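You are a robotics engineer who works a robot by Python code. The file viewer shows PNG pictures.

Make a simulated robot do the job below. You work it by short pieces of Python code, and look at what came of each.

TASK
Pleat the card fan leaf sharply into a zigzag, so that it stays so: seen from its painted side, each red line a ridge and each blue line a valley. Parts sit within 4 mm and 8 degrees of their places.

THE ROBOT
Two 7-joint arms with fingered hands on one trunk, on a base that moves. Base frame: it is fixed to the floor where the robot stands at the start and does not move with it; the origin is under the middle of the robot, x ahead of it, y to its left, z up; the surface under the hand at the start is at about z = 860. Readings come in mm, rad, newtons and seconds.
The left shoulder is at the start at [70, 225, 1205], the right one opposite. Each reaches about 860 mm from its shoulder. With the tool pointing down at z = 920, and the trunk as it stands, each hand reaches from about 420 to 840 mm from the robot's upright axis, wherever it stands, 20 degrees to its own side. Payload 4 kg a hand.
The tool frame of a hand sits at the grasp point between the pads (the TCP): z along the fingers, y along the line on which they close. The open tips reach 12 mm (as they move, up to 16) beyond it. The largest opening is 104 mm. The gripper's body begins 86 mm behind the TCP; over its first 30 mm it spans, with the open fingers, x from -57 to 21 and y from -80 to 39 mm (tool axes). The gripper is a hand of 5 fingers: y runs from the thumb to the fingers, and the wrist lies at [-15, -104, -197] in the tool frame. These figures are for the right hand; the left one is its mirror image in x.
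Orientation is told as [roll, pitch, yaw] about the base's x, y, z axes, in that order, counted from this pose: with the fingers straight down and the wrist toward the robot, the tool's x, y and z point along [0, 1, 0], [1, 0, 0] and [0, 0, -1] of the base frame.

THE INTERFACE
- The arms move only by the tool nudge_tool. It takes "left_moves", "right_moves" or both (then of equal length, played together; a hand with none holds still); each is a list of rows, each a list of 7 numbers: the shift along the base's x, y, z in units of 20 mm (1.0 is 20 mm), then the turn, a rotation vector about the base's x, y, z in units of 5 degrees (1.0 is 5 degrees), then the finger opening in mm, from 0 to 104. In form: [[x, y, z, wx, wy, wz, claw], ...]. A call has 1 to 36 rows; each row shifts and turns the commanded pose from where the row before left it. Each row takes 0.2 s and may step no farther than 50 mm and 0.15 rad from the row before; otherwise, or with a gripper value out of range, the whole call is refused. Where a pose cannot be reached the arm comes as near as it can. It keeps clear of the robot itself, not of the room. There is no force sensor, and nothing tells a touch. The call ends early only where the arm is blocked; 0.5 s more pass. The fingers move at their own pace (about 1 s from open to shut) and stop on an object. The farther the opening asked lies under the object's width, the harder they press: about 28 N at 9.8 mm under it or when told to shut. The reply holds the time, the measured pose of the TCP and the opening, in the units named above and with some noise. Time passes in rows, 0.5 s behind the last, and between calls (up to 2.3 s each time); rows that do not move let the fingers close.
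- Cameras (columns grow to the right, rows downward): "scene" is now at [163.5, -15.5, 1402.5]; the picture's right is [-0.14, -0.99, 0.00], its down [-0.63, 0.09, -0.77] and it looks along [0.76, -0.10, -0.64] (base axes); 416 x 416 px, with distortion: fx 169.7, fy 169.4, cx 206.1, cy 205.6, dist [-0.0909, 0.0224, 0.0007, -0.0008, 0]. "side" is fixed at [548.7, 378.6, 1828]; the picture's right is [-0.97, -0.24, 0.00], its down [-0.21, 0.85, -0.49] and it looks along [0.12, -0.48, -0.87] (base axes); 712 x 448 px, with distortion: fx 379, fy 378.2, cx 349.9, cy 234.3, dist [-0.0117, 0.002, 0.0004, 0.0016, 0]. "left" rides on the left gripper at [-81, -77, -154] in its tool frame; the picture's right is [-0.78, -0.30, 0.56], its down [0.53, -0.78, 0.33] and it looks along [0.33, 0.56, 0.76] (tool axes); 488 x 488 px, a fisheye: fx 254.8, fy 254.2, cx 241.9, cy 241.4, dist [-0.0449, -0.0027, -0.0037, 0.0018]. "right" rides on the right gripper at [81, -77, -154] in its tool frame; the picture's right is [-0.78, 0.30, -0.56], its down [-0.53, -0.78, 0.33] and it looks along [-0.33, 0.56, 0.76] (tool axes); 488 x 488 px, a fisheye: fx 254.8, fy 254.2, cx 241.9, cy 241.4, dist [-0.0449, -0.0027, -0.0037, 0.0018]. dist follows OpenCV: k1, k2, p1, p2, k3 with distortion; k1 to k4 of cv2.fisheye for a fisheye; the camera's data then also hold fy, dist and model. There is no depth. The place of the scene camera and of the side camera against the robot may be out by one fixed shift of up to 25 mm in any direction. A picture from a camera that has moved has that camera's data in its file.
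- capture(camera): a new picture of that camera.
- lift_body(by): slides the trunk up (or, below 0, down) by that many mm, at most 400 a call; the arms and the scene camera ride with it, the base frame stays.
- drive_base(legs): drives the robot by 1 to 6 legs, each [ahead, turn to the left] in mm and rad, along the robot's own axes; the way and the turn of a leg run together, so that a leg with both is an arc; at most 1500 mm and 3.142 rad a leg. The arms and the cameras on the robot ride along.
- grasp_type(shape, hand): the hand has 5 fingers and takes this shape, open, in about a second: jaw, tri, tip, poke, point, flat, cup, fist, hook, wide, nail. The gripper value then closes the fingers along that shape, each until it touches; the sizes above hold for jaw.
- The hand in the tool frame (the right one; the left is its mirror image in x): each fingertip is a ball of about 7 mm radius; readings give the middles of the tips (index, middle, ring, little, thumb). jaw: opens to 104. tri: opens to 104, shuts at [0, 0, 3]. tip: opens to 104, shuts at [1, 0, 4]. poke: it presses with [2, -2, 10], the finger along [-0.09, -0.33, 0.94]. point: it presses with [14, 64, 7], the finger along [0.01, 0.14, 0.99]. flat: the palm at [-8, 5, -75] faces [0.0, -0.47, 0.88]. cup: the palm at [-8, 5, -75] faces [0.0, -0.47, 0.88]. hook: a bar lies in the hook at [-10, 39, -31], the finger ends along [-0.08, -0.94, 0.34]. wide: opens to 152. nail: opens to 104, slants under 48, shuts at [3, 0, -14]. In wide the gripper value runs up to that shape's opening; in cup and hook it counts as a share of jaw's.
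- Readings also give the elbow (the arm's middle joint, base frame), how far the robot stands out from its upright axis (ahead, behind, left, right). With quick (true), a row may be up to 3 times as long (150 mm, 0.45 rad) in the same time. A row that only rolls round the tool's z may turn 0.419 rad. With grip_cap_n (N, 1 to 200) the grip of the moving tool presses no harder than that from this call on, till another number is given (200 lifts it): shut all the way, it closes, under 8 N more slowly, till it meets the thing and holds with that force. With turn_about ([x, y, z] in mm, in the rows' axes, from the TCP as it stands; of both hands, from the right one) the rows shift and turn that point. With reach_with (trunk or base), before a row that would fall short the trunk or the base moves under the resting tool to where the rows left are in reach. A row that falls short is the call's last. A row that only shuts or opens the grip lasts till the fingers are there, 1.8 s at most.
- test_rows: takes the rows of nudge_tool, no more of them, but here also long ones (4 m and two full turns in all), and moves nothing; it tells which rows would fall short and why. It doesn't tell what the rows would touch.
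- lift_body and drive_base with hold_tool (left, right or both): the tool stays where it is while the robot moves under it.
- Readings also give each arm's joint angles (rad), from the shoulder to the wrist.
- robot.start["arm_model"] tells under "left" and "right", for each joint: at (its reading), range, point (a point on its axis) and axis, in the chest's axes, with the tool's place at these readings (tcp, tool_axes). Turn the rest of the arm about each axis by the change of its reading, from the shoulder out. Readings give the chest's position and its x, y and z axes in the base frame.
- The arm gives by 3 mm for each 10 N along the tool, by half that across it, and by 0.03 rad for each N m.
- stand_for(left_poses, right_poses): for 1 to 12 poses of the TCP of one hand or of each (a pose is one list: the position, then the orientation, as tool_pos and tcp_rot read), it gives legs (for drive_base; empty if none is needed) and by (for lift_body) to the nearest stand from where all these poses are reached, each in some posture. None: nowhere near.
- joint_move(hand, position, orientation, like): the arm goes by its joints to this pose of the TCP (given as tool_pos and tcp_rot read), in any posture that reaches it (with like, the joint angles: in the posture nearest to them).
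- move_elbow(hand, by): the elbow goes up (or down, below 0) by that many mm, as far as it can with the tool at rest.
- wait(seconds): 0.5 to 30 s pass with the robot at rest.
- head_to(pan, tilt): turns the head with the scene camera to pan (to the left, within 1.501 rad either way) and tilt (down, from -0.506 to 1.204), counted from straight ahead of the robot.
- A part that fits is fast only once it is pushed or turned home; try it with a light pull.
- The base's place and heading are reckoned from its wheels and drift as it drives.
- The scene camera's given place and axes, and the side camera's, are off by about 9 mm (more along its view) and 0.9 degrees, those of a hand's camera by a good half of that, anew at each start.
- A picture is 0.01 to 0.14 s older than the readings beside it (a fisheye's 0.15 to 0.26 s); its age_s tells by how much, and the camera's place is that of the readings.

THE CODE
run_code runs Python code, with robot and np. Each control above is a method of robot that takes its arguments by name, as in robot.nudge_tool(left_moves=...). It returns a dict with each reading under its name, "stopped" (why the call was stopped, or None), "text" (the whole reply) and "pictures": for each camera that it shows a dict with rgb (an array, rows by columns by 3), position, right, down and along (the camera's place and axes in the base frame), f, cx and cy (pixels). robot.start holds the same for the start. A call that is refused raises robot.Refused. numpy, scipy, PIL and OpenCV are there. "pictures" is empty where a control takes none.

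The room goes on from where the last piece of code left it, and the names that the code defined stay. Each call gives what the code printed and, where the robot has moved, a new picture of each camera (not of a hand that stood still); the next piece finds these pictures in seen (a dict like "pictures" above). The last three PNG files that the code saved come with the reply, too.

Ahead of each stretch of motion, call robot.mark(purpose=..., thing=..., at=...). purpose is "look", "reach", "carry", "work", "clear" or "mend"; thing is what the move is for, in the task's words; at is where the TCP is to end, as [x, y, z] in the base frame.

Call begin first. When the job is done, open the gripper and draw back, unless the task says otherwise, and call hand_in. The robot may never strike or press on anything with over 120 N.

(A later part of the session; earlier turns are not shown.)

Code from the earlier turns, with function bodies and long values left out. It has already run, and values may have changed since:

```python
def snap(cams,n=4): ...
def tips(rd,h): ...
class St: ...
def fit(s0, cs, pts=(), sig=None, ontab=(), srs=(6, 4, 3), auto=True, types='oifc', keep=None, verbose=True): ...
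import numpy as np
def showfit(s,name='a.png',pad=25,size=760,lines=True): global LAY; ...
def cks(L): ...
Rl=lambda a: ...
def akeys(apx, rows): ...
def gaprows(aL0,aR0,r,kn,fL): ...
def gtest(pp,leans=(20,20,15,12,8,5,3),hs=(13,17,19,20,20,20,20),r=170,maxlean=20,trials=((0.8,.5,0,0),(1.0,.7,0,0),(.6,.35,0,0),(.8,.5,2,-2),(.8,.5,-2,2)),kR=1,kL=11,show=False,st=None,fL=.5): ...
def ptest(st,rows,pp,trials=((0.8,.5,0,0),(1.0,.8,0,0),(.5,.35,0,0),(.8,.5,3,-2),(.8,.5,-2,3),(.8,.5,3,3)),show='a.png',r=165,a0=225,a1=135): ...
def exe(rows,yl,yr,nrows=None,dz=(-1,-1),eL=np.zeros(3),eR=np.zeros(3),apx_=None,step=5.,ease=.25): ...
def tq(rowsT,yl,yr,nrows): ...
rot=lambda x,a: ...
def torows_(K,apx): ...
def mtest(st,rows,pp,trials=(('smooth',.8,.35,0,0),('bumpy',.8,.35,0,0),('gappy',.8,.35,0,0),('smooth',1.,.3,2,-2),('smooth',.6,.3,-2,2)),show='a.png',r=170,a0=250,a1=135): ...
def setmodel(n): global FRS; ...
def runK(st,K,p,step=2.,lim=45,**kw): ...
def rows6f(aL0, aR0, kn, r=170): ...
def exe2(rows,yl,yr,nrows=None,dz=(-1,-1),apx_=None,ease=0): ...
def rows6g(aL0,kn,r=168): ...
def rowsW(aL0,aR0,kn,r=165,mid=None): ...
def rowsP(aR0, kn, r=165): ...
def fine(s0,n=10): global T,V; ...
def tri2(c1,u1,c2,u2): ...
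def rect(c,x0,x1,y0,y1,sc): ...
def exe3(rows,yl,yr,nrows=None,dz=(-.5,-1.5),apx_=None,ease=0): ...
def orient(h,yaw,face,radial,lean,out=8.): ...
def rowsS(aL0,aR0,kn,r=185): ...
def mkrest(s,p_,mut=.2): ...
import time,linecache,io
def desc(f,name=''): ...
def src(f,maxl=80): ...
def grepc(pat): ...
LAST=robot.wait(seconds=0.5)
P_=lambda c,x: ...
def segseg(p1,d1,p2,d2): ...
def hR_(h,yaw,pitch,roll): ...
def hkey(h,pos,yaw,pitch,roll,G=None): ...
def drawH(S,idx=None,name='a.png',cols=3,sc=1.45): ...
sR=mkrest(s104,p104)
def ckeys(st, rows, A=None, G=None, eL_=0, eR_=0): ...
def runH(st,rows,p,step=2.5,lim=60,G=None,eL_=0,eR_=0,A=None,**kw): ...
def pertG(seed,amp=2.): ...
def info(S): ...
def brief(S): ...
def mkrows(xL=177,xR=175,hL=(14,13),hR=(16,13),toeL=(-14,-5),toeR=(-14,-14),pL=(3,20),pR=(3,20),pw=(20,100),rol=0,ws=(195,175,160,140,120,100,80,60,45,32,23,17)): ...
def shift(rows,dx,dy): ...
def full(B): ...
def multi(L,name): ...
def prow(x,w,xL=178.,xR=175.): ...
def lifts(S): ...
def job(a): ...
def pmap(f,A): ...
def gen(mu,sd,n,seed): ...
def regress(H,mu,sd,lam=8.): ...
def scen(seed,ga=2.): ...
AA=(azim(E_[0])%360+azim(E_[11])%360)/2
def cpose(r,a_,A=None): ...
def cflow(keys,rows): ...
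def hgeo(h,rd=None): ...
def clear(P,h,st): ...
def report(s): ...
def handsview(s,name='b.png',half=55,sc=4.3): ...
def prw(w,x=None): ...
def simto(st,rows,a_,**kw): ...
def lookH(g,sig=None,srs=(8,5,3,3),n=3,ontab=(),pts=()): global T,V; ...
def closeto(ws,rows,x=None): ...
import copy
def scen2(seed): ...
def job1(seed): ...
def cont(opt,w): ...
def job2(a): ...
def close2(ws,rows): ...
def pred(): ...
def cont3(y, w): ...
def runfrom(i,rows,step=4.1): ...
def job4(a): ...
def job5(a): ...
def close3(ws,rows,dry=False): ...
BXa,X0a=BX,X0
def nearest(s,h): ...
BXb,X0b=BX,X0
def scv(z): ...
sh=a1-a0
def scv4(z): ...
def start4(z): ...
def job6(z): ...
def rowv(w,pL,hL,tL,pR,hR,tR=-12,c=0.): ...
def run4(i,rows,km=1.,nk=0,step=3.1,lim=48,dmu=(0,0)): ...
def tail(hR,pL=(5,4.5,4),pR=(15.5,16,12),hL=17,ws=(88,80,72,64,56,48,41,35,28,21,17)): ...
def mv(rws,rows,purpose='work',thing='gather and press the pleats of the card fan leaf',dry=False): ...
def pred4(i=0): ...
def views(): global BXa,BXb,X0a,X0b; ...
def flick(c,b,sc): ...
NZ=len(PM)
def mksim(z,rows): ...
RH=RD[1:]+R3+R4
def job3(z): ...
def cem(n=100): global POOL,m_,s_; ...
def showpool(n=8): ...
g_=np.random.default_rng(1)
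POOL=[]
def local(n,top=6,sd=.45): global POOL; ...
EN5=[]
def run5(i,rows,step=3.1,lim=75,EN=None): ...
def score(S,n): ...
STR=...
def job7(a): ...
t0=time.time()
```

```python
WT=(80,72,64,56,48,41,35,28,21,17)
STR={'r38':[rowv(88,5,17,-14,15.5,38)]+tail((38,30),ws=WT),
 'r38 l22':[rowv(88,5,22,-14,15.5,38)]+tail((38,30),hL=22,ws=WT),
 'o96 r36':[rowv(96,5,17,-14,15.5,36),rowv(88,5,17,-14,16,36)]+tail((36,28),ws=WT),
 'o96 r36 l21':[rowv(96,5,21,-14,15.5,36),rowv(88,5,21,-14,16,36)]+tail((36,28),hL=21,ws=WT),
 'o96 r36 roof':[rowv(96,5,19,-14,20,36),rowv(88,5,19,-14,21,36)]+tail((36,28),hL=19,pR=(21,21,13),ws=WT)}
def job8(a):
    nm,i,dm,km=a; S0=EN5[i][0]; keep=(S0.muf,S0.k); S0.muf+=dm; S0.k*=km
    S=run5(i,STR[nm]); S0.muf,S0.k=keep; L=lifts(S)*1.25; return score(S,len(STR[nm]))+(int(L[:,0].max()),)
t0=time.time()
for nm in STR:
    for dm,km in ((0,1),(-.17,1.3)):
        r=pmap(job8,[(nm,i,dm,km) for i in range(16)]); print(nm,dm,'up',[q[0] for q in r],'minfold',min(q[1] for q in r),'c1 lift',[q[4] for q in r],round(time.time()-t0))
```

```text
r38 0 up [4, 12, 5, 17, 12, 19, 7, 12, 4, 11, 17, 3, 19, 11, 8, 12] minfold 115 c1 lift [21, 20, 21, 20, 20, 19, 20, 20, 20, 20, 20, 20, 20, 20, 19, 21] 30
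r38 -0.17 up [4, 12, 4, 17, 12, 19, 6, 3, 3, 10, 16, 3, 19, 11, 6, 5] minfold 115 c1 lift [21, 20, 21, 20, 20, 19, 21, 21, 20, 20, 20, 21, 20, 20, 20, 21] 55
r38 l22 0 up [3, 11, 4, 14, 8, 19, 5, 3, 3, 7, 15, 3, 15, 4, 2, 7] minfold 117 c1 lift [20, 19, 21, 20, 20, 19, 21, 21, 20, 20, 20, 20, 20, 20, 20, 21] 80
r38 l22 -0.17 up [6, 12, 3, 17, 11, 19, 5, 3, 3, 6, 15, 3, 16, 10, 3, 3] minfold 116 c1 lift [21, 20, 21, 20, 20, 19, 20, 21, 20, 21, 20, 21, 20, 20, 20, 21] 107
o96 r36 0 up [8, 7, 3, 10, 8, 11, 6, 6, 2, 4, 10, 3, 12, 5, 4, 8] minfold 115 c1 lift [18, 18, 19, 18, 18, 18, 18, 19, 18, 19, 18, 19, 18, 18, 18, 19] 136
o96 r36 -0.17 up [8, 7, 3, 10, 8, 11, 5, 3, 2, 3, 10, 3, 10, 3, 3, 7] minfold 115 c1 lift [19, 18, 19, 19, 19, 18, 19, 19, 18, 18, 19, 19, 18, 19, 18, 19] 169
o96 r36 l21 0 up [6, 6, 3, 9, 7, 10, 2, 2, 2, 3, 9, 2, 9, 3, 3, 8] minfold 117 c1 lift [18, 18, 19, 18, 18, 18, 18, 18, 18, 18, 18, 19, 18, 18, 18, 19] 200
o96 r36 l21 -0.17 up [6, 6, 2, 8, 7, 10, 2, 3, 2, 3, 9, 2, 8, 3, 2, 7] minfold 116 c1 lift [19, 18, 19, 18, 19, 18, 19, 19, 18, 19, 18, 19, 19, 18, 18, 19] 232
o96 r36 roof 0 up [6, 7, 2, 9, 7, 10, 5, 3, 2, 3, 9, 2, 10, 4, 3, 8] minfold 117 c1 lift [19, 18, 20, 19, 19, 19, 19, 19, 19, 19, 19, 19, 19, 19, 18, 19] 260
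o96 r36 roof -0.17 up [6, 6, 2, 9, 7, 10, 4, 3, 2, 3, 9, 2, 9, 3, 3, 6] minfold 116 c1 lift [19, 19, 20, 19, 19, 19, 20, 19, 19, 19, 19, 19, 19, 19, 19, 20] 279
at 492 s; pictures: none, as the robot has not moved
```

```python
R5=[rowv(96,5,21,-14,17,36),rowv(88,5,21,-14,18,36)]+tail((36,28),hL=21,pR=(18,18,12.5),ws=(78,))
tx=mv(R5+tail((36,28),hL=21,pR=(18,18,12.5),ws=(60,40,28,17)),[3,2,2,3,3,2,2],dry=True); print(tx[:30])
if tx.startswith('every row'):
    mv(R5,[3,2,2])
    def pred5(rows,i=0):
        S=run5(i,rows); g=S.st(); g=St(g.ap+sh,g.R,g.fo,g.kref); print('sim',np.round(g.fo),np.round(lifts(S)[-1]*1.25)); return g
    g=pred5(R5); V=snap(['left','side','right','scene'],5); T=[tips(LAST,'left')[0],tips(LAST,'right')[0]]
    views(); CS=[V['left'],V['right'],V['side'],V['scene']]
    s111=fit(g,CS,sig=np.r_[4,4,2,3,3,3,[8]*10],srs=(4,3,2,2)); s111.V=V; report(s111); showfit(s111,'c.png')
```

```text
every row is in reach
left fin
left pos [615.4 196.  887. ] rpy [   0.2    4.7 -108.2] grip 97.5 err [ 1.8 -0.5 -0.3] [ 0.1 -0.2  0. ] q [ 1.48  0.54 -1.37  0.95  1.98 -1.59 -1.46]
right pos [593.3 -85.1 914.8] rpy [-0.1 17.8 98.1] grip 97.0 err [ 0.1 -1.1  4. ] [ 0.2 -0.   0.1] q [ 1.48  0.36 -1.27  1.18  1.65 -1.57 -0.9 ]
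sim [-153.  141. -167.  128. -140.  144. -141.  153. -150.  133.] [18. -0. -0.  2. -0.  1.]
X0 [np.int64(0), np.int64(810)]
X0 [np.int64(0), np.int64(940)]
apex [842.   38.7 861.9] edge_d 367.9 folds [-154.6  138.2 -163.3  134.5 -148.2  143.3 -144.9  157.4 -152.3  121.8]
 azim [-169.7 -164.6 -174.  -172.1 -177.3  178.7  176.   171.3  168.7  166.6  162.8  155.2]
 z_out [69.6 22.9 56.   4.7 51.5  2.4 53.   5.2 55.9  4.8 54.1 13.9]
 z_in [24.   8.1 19.3  1.9 17.8  1.1 18.3  2.1 19.3  1.9 18.7  5. ]
 d_out [128.  121.2 124.3 118.  124.1 120.9 128.5 128.1 137.3 134.6 146.2 157.2]
 sd folds [1.8 3.6 2.1 3.5 2.4 3.1 2.6 2.9 2.5 2.9] rms 0.71 [4, 2, 26, 18]
left middle/ring rel. corner (along axis, inward): [(7.7, 6.6), (-8.4, 11.5)] tip h [18.1 16.6 20.2] corner h 14
right middle/ring rel. corner (along axis, inward): [(13.2, -7.5), (-7.6, -11.3)] tip h [33.  32.5 35. ] corner h 70
r 272 az 157.6 h 18.1 ['P11 n=-7.2 s0=47.0 s1=9.7']
r 273 az 195.3 h 33.0 ['P1 n=-3.1 s0=49.4 s1=7.4', 'P2 n=6.0 s0=5.3 s1=51.5']
at 501 s; pictures: scene, right, left, side, a.png, b.png, c.png
```

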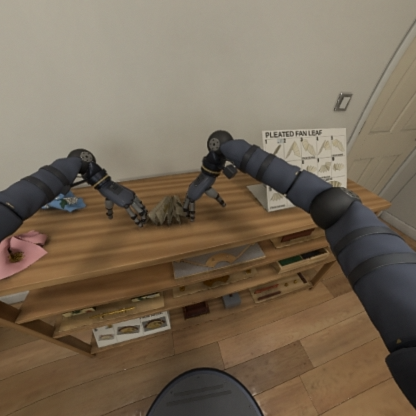

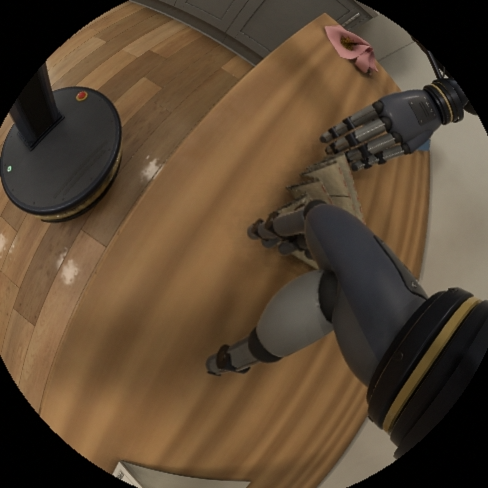

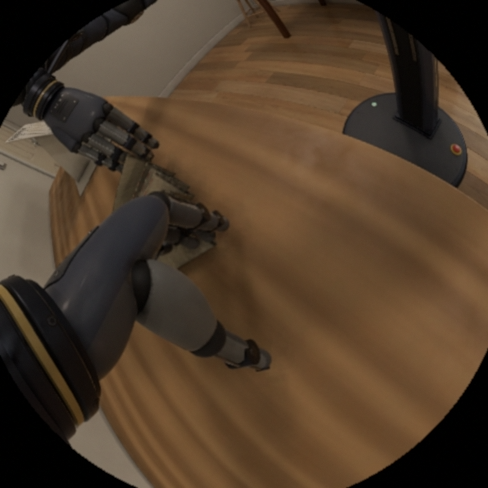

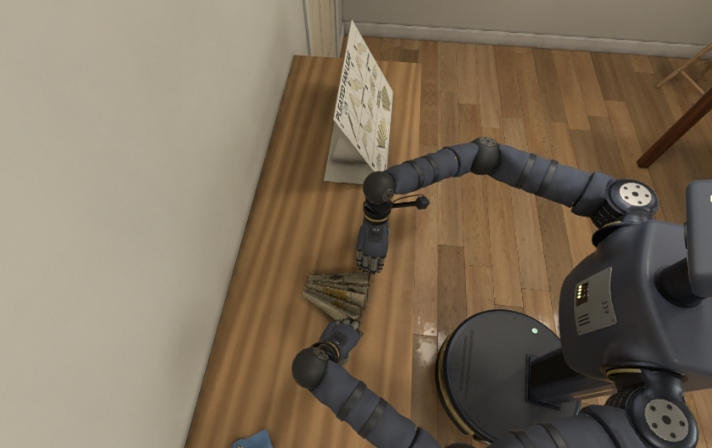

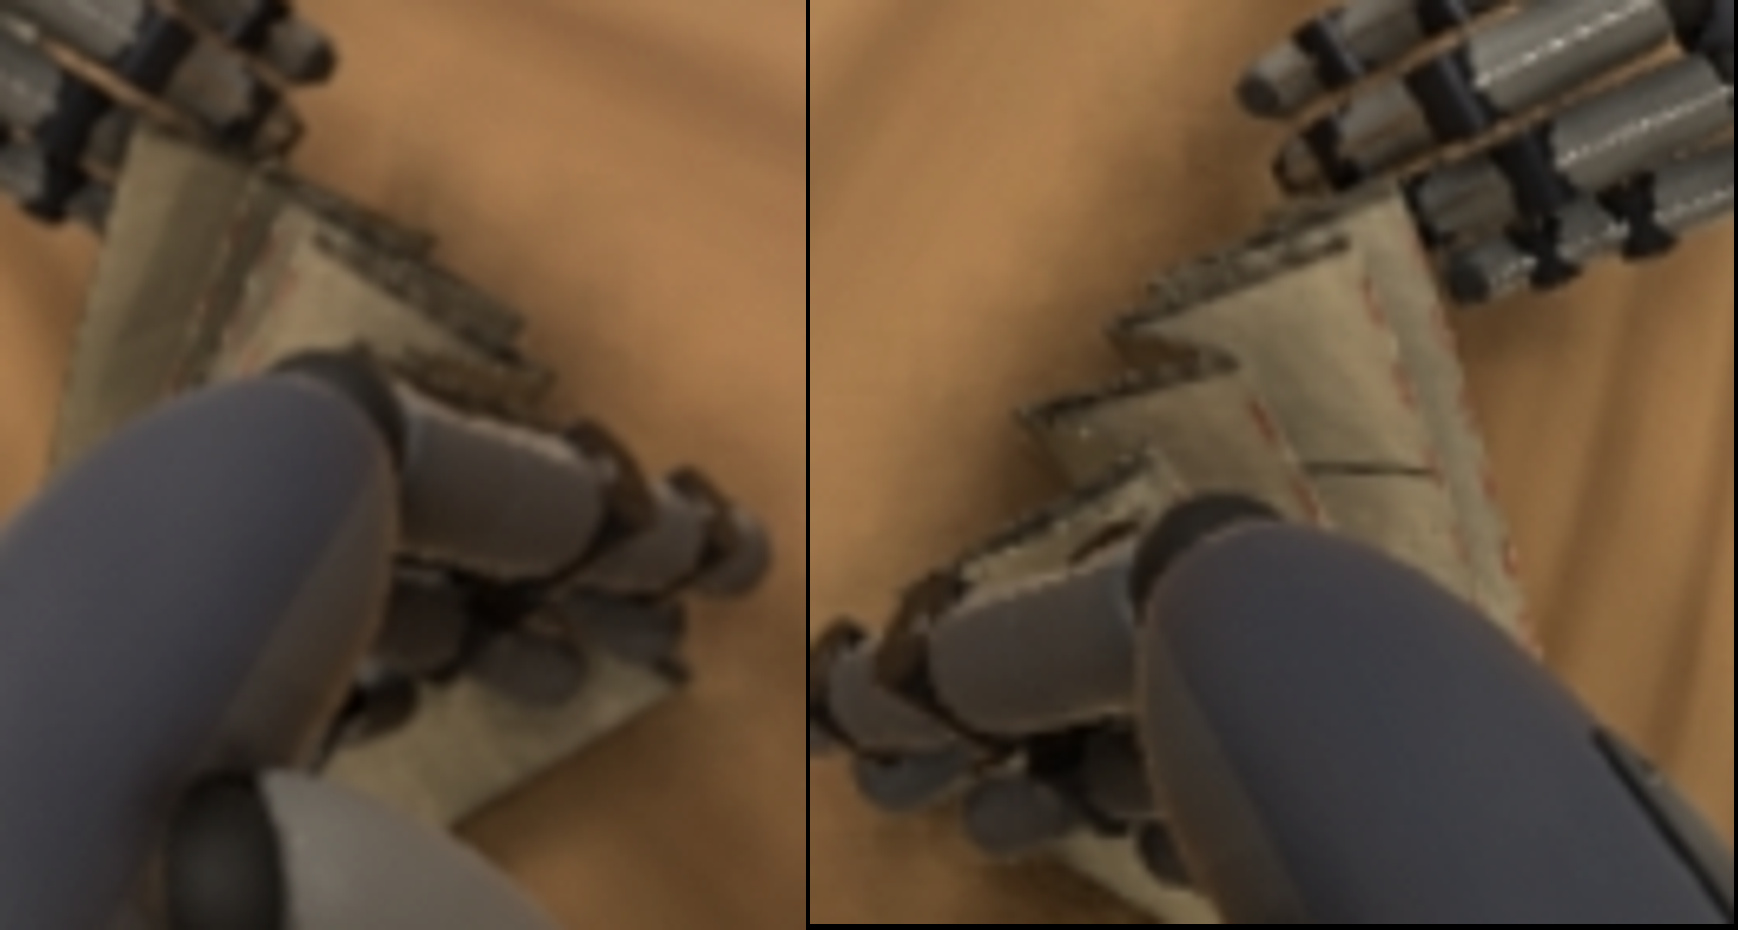

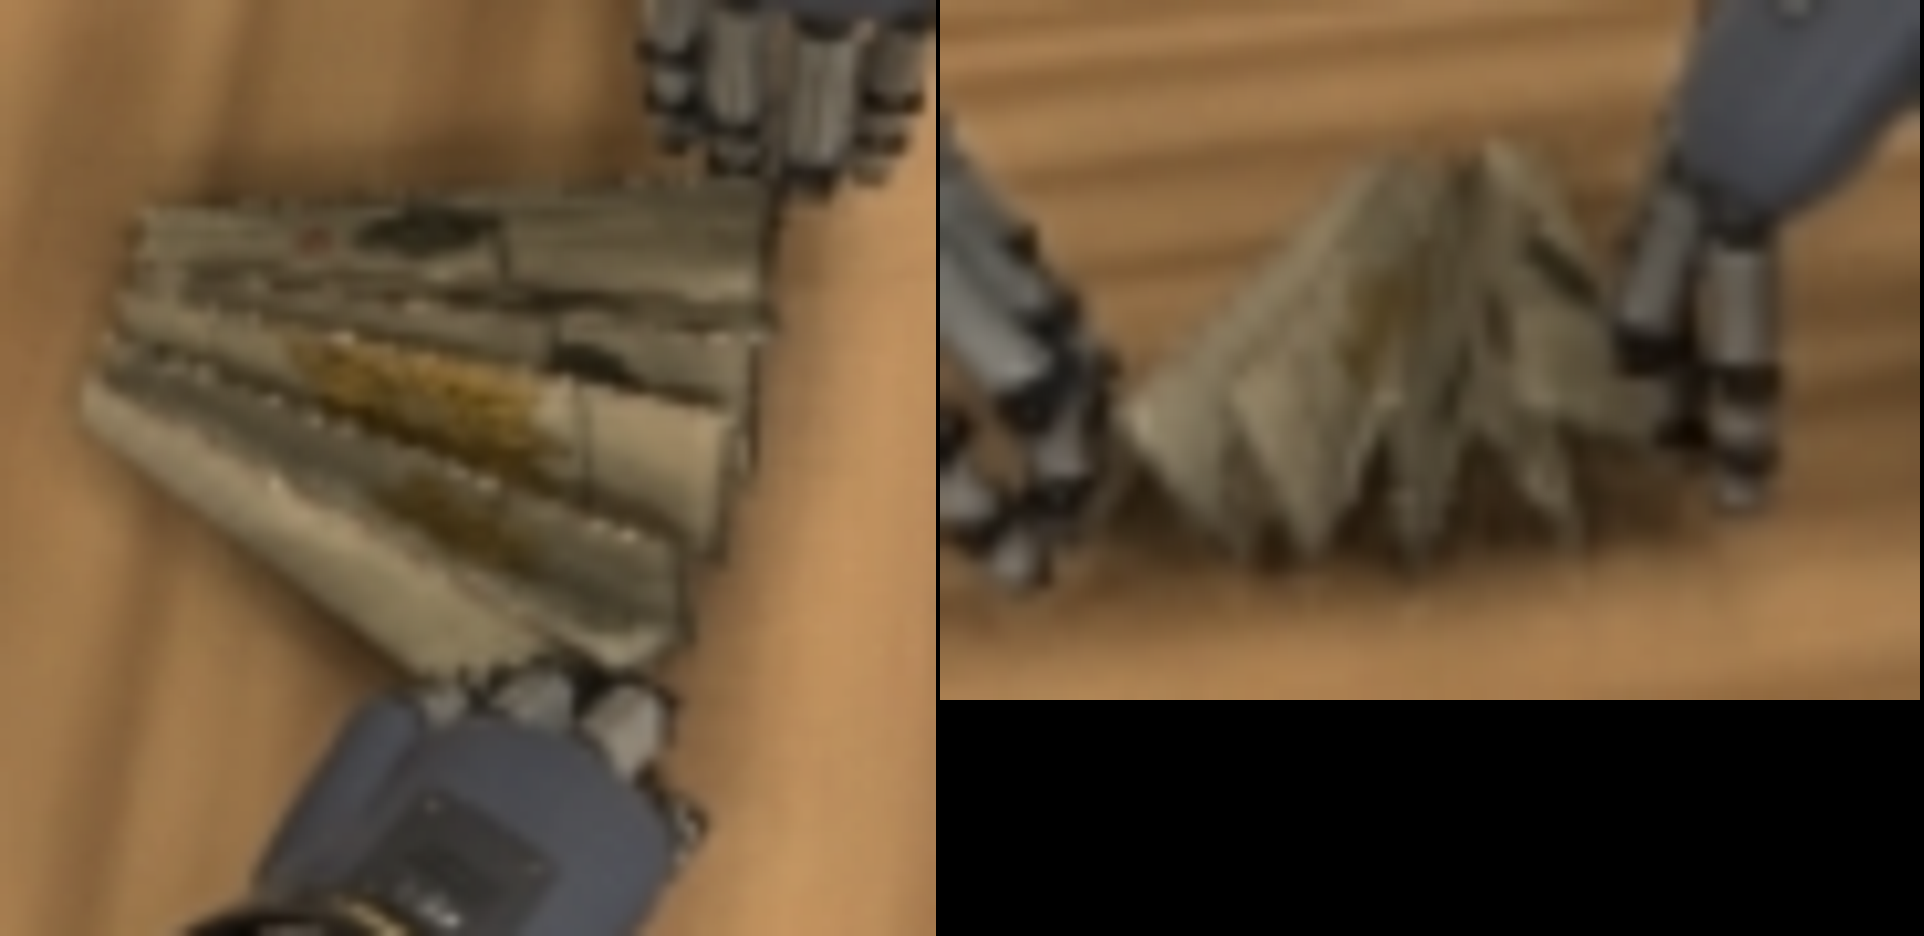

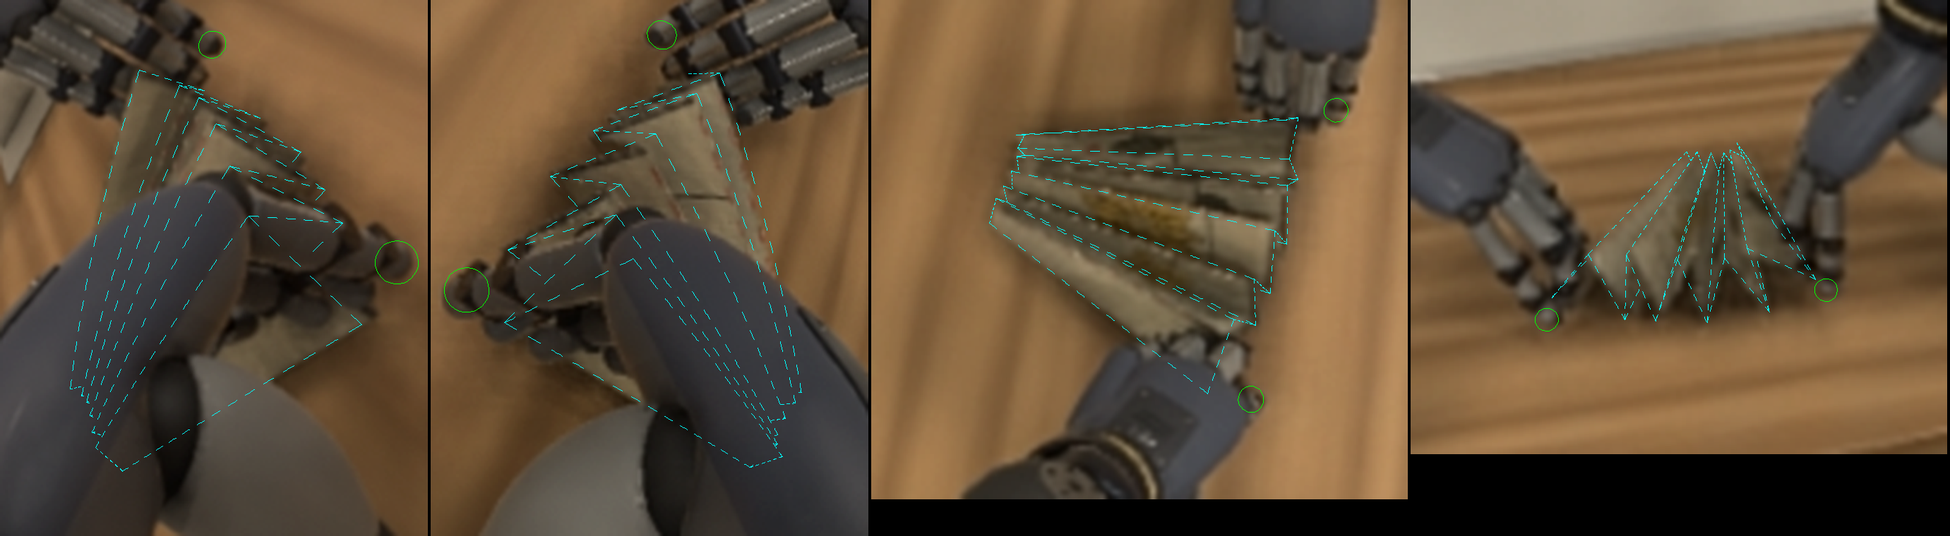

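```python
BX,X0=BXa,X0a
pts=cks([(0,250,135,130),(3,250,435,243),(5,250,525,325),(7,250,552,378),(6,250,318,238),(8,250,360,345),(11,250,692,678),(2,250,262,175),(10,250,1395,188),(8,250,1350,240),(7,250,1108,332),(9,250,1148,285),(6,250,1238,365),(5,250,1017,413),(4,250,1158,455),(3,250,955,560)])
BX,X0=BXb,X0b
pts+=[(p_[0]+2,)+tuple(p_[1:]) for p_ in cks([(0,250,770,178),(2,250,765,300),(4,250,755,340),(6,250,730,412),(8,250,678,550),(7,250,718,558),(9,250,688,638),(10,250,615,668),(11,85,83,418),(0,85,137,207),(10,250,1120,408),(9,250,1243,565),(8,250,1232,395),(7,250,1312,568),(5,250,1410,572),(3,250,1578,545)])]
s111b=fit(s111,CS,pts=pts,auto=False,sig=np.r_[4,4,2,4,4,4,[15]*10],ontab=(11,)); s111b.V=V; report(s111b); showfit(s111b,'a.png'); nearest(s111b,'left'); nearest(s111b,'right')
for i in range(8):
    S=run5(i,R5); print(np.round(np.abs(np.degrees(S.th))).astype(int),np.round(lifts(S)[-1]*1.25).astype(int))
```

```text
apex [843.7  39.4 860.9] edge_d 369.7 folds [-145.   134.4 -168.9  135.2 -156.3  152.8 -137.7  157.5 -146.7  127.5]
 azim [-169.6 -165.4 -175.4 -173.1 -177.6  177.8  177.4  172.3  168.7  167.7  161.8  157.1]
 z_out [69.5 21.4 50.6 -0.5 47.7 -0.4 51.5  4.5 54.   2.2 47.8 -0.2]
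 z_in [23.2  6.9 16.8 -0.6 15.8 -0.6 17.1  1.1 17.9  0.3 15.8 -0.5]
 d_out [130.  122.6 125.3 119.7 125.5 123.4 129.  128.6 139.  134.7 148.8 154.2]
 sd folds [1.4 3.5 1.1 1.3 1.1 0.9 1.  1.  1.  1.3] rms 1.14 [0, 0, 0, 0]
 pt res [1.1 1.3 0.1 0.9 1.7 1.3 0.1 0.2 0.3 0.3 1.1 0.5 1.5 0.8 1.7 7.6 1.7 0.5 0.1 0.4 0.2 0.7 0.3 1.2 0.5 0.9 0.3 0.1 0.4 0.7 0.6 0.8]
left middle/ring rel. corner (along axis, inward): [(6.1, -0.5), (-10.0, 4.3)] tip h [18.1 16.6 20.2] corner h -0
right middle/ring rel. corner (along axis, inward): [(15.2, -8.2), (-5.6, -12.0)] tip h [33.  32.5 35. ] corner h 70
r 273 az 157.9 h 18.1 ['P11 n=3.7 s0=38.8 s1=18.3']
r 275 az 195.4 h 33.0 ['P1 n=-6.6 s0=49.6 s1=7.6', 'P2 n=9.8 s0=2.5 s1=54.7']
left index gap 17.6 at u 0.00 r 249 h 14 | tip 17.6 DIP 24.6 PIP 35.9
left middle gap 2.2 at u 0.00 r 249 h 14 | tip 2.2 DIP 3.4 PIP 12.5
left ring gap 0.0 at u 0.00 r 240 h 18 | tip 0.0 DIP 2.2 PIP 16.4
left little gap 10.1 at u 0.00 r 227 h 34 | tip 10.1 DIP 16.0 PIP 33.0
right index gap 19.1 at u 0.00 r 250 h 26 | tip 19.1 DIP 26.3 PIP 35.0
right middle gap 4.3 at u 0.50 r 249 h 35 | tip 4.8 DIP 4.7 PIP 9.1
right ring gap 0.2 at u 1.00 r 244 h 46 | tip 2.0 DIP 0.2 PIP 6.0
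right little gap 7.4 at u 0.00 r 229 h 49 | tip 7.4 DIP 10.1 PIP 22.8
[153 141 167 128 140 144 141 153 150 133] [18  0  0  2  0  1]
[149 144 169 125 138 141 138 152 149 133] [17  0  0  2  0  0]
[153 143 170 124 137 140 138 152 149 131] [18 -1 -1  2  0  1]
[149 143 168 125 138 142 138 155 150 129] [18  0  0  2  0  0]
[151 145 172 126 140 144 140 155 151 129] [18  0  0  2 -1  1]
[149 141 165 126 139 144 139 152 150 135] [17 -1  0  2  0  0]
[151 143 169 127 138 142 141 153 151 132] [18  0  0  1  0  2]
[151 142 169 127 137 141 141 152 151 135] [18  0  0  1 -1  1]
at 501 s; pictures: a.png
```

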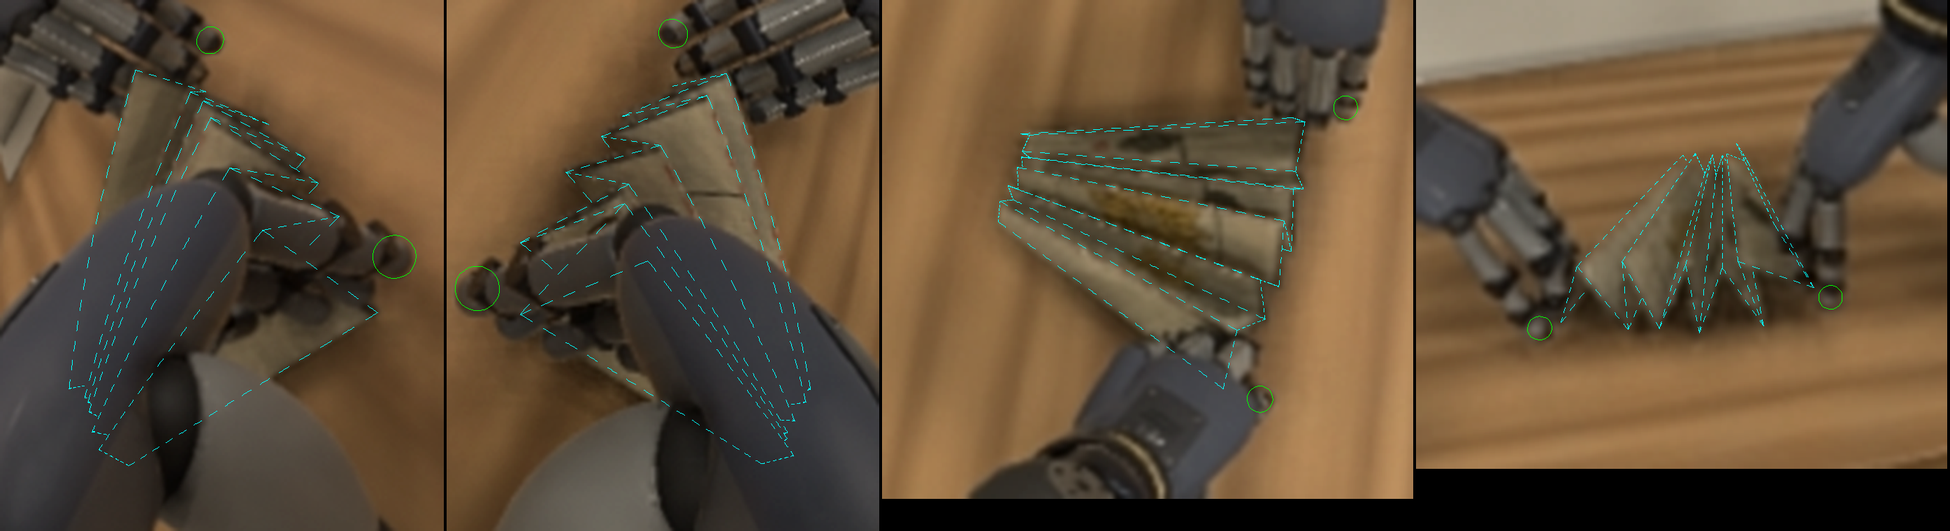

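```python
TL=lambda ws:tail((36,28),hL=21,pR=(18,18,12.5),ws=ws)
R6=TL((70,60,50)); mv(R6,[2,2,2])
g=pred5(R5+R6); V=snap(['left','side','right','scene'],5); T=[tips(LAST,'left')[0],tips(LAST,'right')[0]]
views(); CS=[V['left'],V['right'],V['side'],V['scene']]
s112=fit(g,CS,sig=np.r_[4,4,2,3,3,3,[6]*10],srs=(3,3,2,2),ontab=(11,)); s112.V=V; report(s112); showfit(s112,'c.png')
```

```text
left pos [612.5 168.6 887. ] rpy [   0.2    4.1 -108.3] grip 97.5 err [ 1.  -0.7  0.3] [ 0.  -0.2 -0. ] q [ 1.47  0.5  -1.36  0.97  1.97 -1.56 -1.42]
right pos [595.  -57.5 907.2] rpy [ 0.3 14.3 98.8] grip 97.0 err [-1.4 -1.4  5.3] [-0.   0.3 -0.1] q [ 1.45  0.3  -1.25  1.12  1.66 -1.54 -0.92]
sim [-164.  154. -173.  151. -158.  152. -156.  161. -170.  155.] [13.  2. -0. -0. -1.  3.]
X0 [np.int64(0), np.int64(810)]
X0 [np.int64(0), np.int64(940)]
apex [844.   47.6 861.7] edge_d 371.1 folds [-163.   155.  -166.1  150.  -164.   149.4 -150.7  158.5 -178.8  156.5]
 azim [-172.9 -168.5 -176.  -173.1 -178.7 -179.1  177.9  174.6  171.8  170.1  171.5  165.5]
 z_out [58.   9.7 50.4 -0.1 46.  -6.1 44.5 -5.6 45.2 -6.5 45.3  0.2]
 z_in [19.9  3.4 17.3  0.1 15.8 -1.9 15.3 -1.7 15.5 -2.  15.6  0.2]
 d_out [127.8 121.8 126.6 121.1 126.8 122.9 128.5 127.6 134.4 132.7 134.8 139.4]
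 sd folds [2.5 3.3 2.2 3.6 2.2 4.  2.6 4.1 2.6 3.9] rms 0.65 [2, 3, 21, 10]
left middle/ring rel. corner (along axis, inward): [(-2.3, -0.0), (-19.0, 6.2)] tip h [18.8 17.3 21.5] corner h 0
right middle/ring rel. corner (along axis, inward): [(8.8, -4.6), (-12.0, -6.2)] tip h [28.6 28.2 30.9] corner h 58
r 265 az 165.4 h 18.8 ['P11 n=9.9 s0=39.5 s1=15.8']
r 269 az 191.2 h 28.6 ['P1 n=-5.2 s0=38.6 s1=17.6', 'P2 n=10.1 s0=15.3 s1=40.8']
at 509 s; pictures: scene, right, left, side, a.png, b.png, c.png
```

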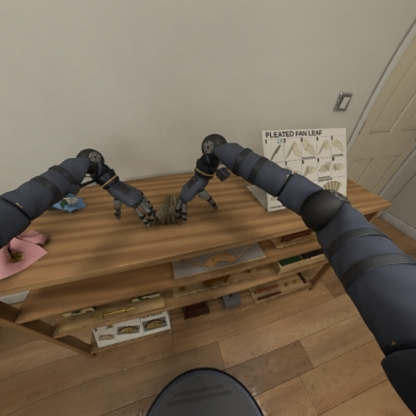

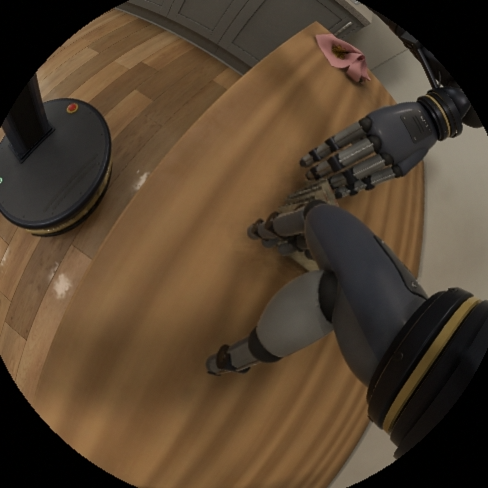

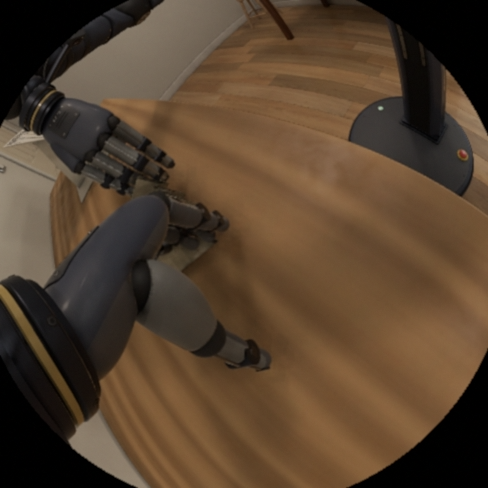

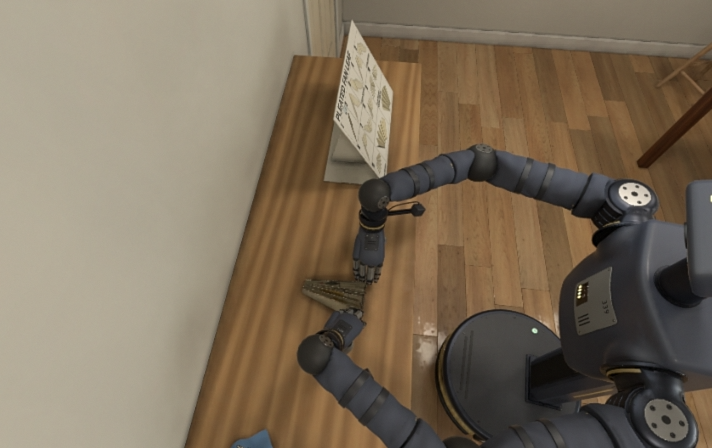

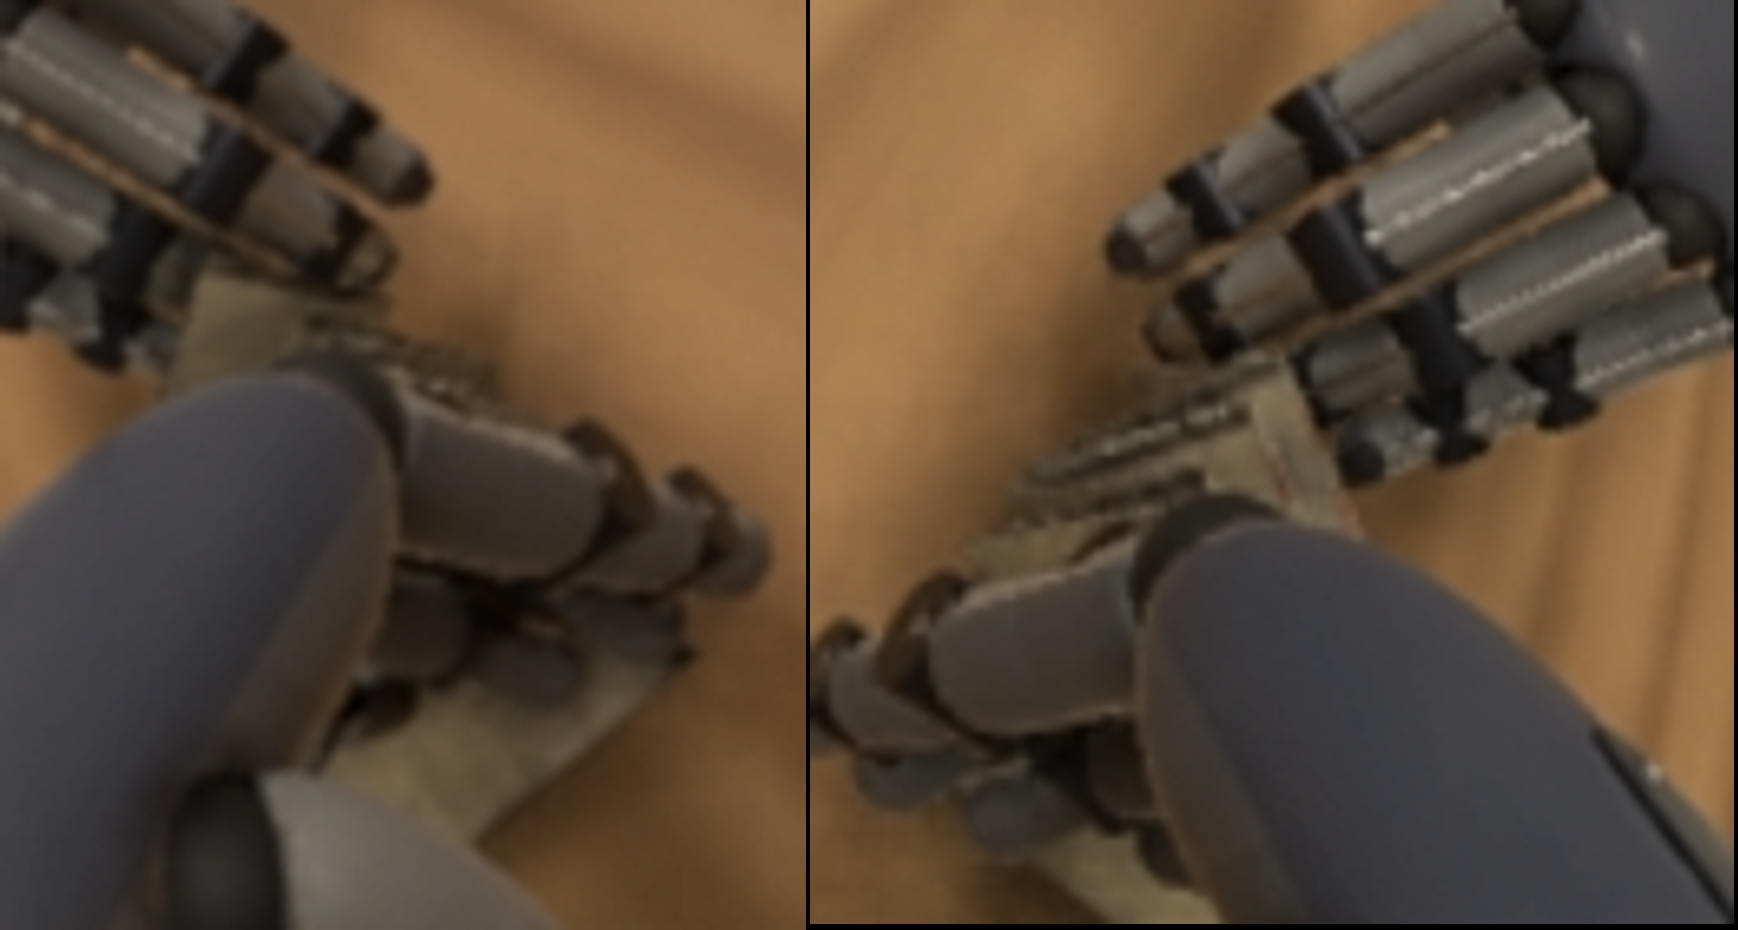

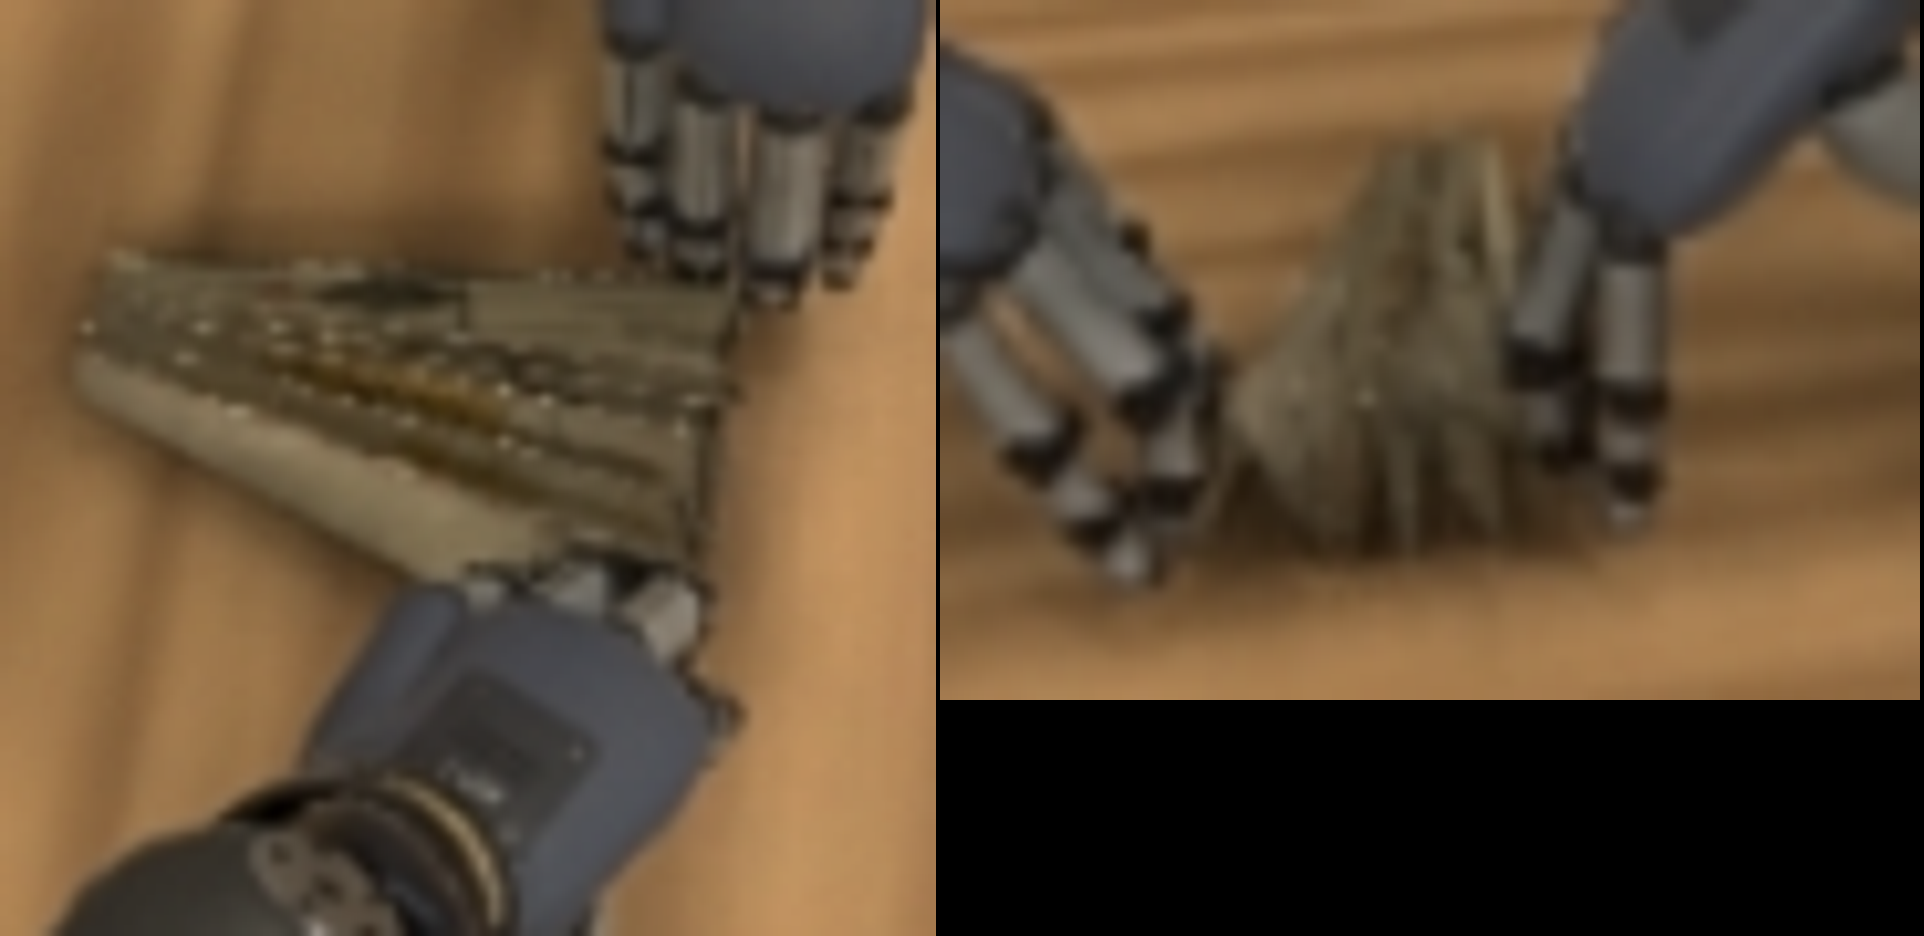

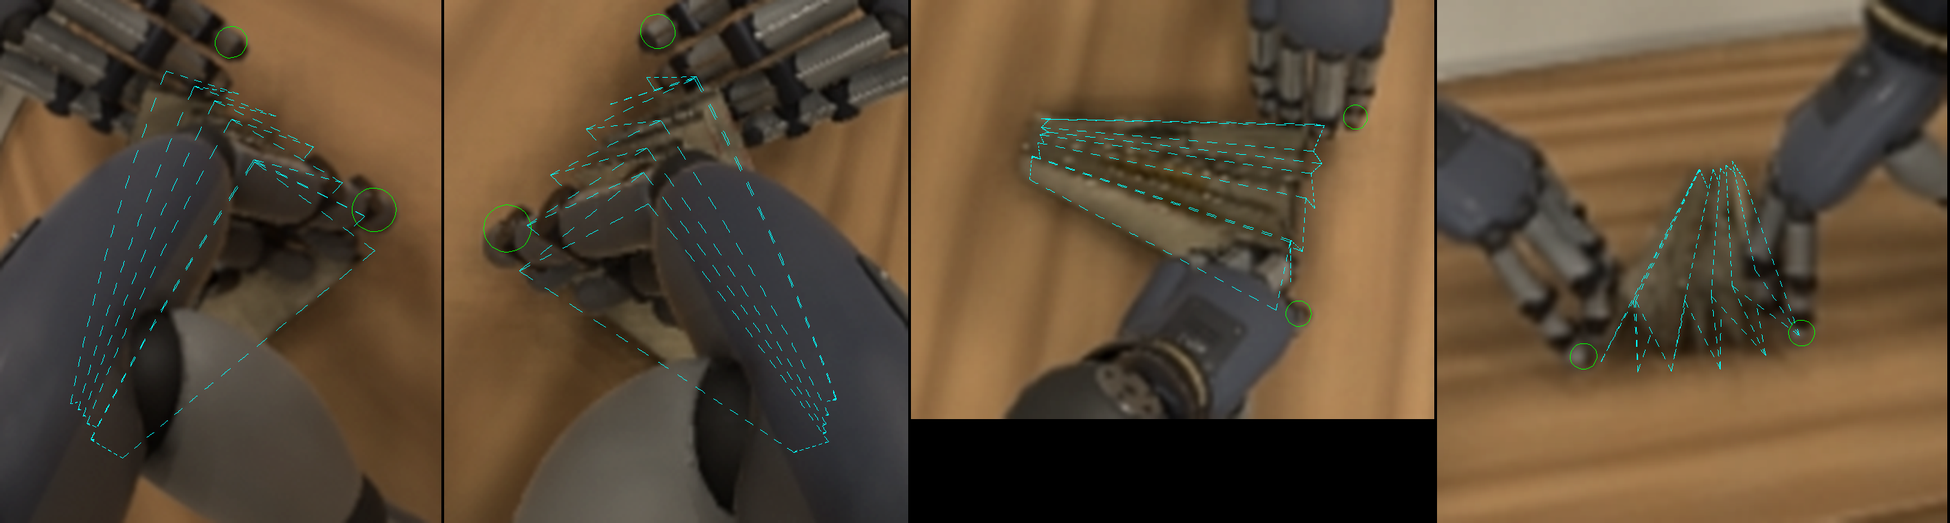

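```python
BX,X0=BXa,X0a
pts=cks([(0,250,205,275),(3,250,492,370),(11,250,697,658),(10,250,1280,358),(8,250,1250,400),(6,250,1205,475),(7,250,1008,505),(9,250,1030,470),(5,250,960,555)])
BX,X0=BXb,X0b
pts+=[(p_[0]+2,)+tuple(p_[1:]) for p_ in cks([(0,250,735,288),(11,85,73,382),(0,85,110,255),(10,250,1228,400),(9,250,1320,555),(7,250,1350,555),(5,250,1410,555),(3,250,1495,540)])]
g2=St(g.ap+np.array([6,0,0]),g.R,g.fo,g.kref)
s112b=fit(g2,CS,pts=pts,auto=False,sig=np.r_[6,6,2,4,4,4,[10]*10],ontab=(11,)); s112b.V=V; report(s112b); showfit(s112b,'a.png'); nearest(s112b,'left'); nearest(s112b,'right')
for i in range(8):
    S=run5(i,R5+R6); print(np.round(np.abs(np.degrees(S.th))).astype(int),np.round(lifts(S)[-1]*1.25).astype(int),np.round(S.a+sh))
print(LAST['left_fingertips'],LAST['right_fingertips'])
```

```text
apex [850.1  44.2 861.7] edge_d 376.7 folds [-155.9  147.7 -174.3  154.  -172.4  164.  -159.1  169.  -164.2  143.3]
 azim [-175.7 -170.4 -179.7 -175.9  179.2  178.8  177.5  175.5  173.1  173.2  169.8  165.7]
 z_out [66.3 19.9 53.1  3.8 51.3 -0.7 51.  -0.3 50.7 -1.3 48.6 -0.3]
 z_in [22.7  6.9 18.2  1.4 17.6 -0.1 17.5  0.  17.4 -0.3 16.7  0. ]
 d_out [135.9 127.6 134.3 127.2 134.6 129.6 135.6 132.2 139.6 134.5 143.1 144.7]
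 sd folds [5.1 7.7 6.5 1.8 4.2 1.1 1.3 1.3 1.4 1.8] rms 0.72 [0, 0, 0, 0]
 pt res [0.9 0.3 0.4 0.2 0.6 0.4 0.8 0.1 0.3 1.6 0.8 1.  0.1 0.6 0.4 0.2 0.6]
left middle/ring rel. corner (along axis, inward): [(3.8, -3.8), (-12.8, 2.4)] tip h [18.8 17.3 21.5] corner h -0
right middle/ring rel. corner (along axis, inward): [(15.8, -11.7), (-6.0, -14.8)] tip h [28.6 28.2 30.9] corner h 66
r 272 az 165.0 h 18.8 ['P11 n=9.7 s0=39.9 s1=16.8']
r 274 az 190.3 h 28.6 ['P1 n=-5.8 s0=52.3 s1=4.8', 'P2 n=7.3 s0=2.0 s1=55.0']
left index gap 17.7 at u 0.00 r 249 h 13 | tip 17.7 DIP 25.7 PIP 37.4
left middle gap 3.7 at u 0.00 r 249 h 14 | tip 3.7 DIP 4.4 PIP 13.6
left ring gap 0.2 at u 0.00 r 238 h 19 | tip 0.2 DIP 1.9 PIP 16.0
left little gap 8.4 at u 0.00 r 226 h 36 | tip 8.4 DIP 13.9 PIP 31.5
right index gap 18.2 at u 0.00 r 250 h 22 | tip 18.2 DIP 25.9 PIP 36.3
right middle gap 3.0 at u 0.00 r 250 h 25 | tip 3.0 DIP 5.1 PIP 11.2
right ring gap -1.2 at u 0.00 r 242 h 28 | tip -1.2 DIP -0.9 PIP 8.5
right little gap 5.3 at u 0.00 r 229 h 45 | tip 5.3 DIP 9.8 PIP 23.1
[164 154 173 151 158 152 156 161 170 155] [13  2  0  0 -1  3] [846.  46.   0.]
[161 154 173 149 156 153 153 164 170 151] [12  2  0  0 -1  2] [846.  44.   0.]
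[166 151 173 146 155 156 155 165 168 147] [13  1 -1  0 -1  2] [846.  34.   1.]
[160 155 173 150 156 150 153 173 171 142] [12  2  0  0 -1  1] [847.  45.   0.]
[166 155 173 150 159 154 155 164 172 152] [13  3  0  0 -1  3] [846.  50.   0.]
[160 154 173 149 155 152 152 158 173 158] [12  2  0  0 -1  3] [846.  45.   0.]
[163 154 173 148 157 154 156 165 171 149] [12  2  0  0 -1  3] [847.  47.   0.]
[163 154 173 149 154 150 155 158 173 159] [13  2 -1 -1 -1  4] [846.  56.   0.]
[[-6.0, 59.4, 2.5], [10.6, 58.7, 4.1], [28.3, 60.4, -0.2], [42.4, 56.9, -19.7], [0.1, -60.0, 1.0]] [[5.0, 57.0, 3.1], [-11.1, 58.5, 3.1], [-28.1, 59.2, 0.0], [-44.1, 57.4, -19.0], [0.8, -59.5, 0.8]]
at 509 s; pictures: a.png
```

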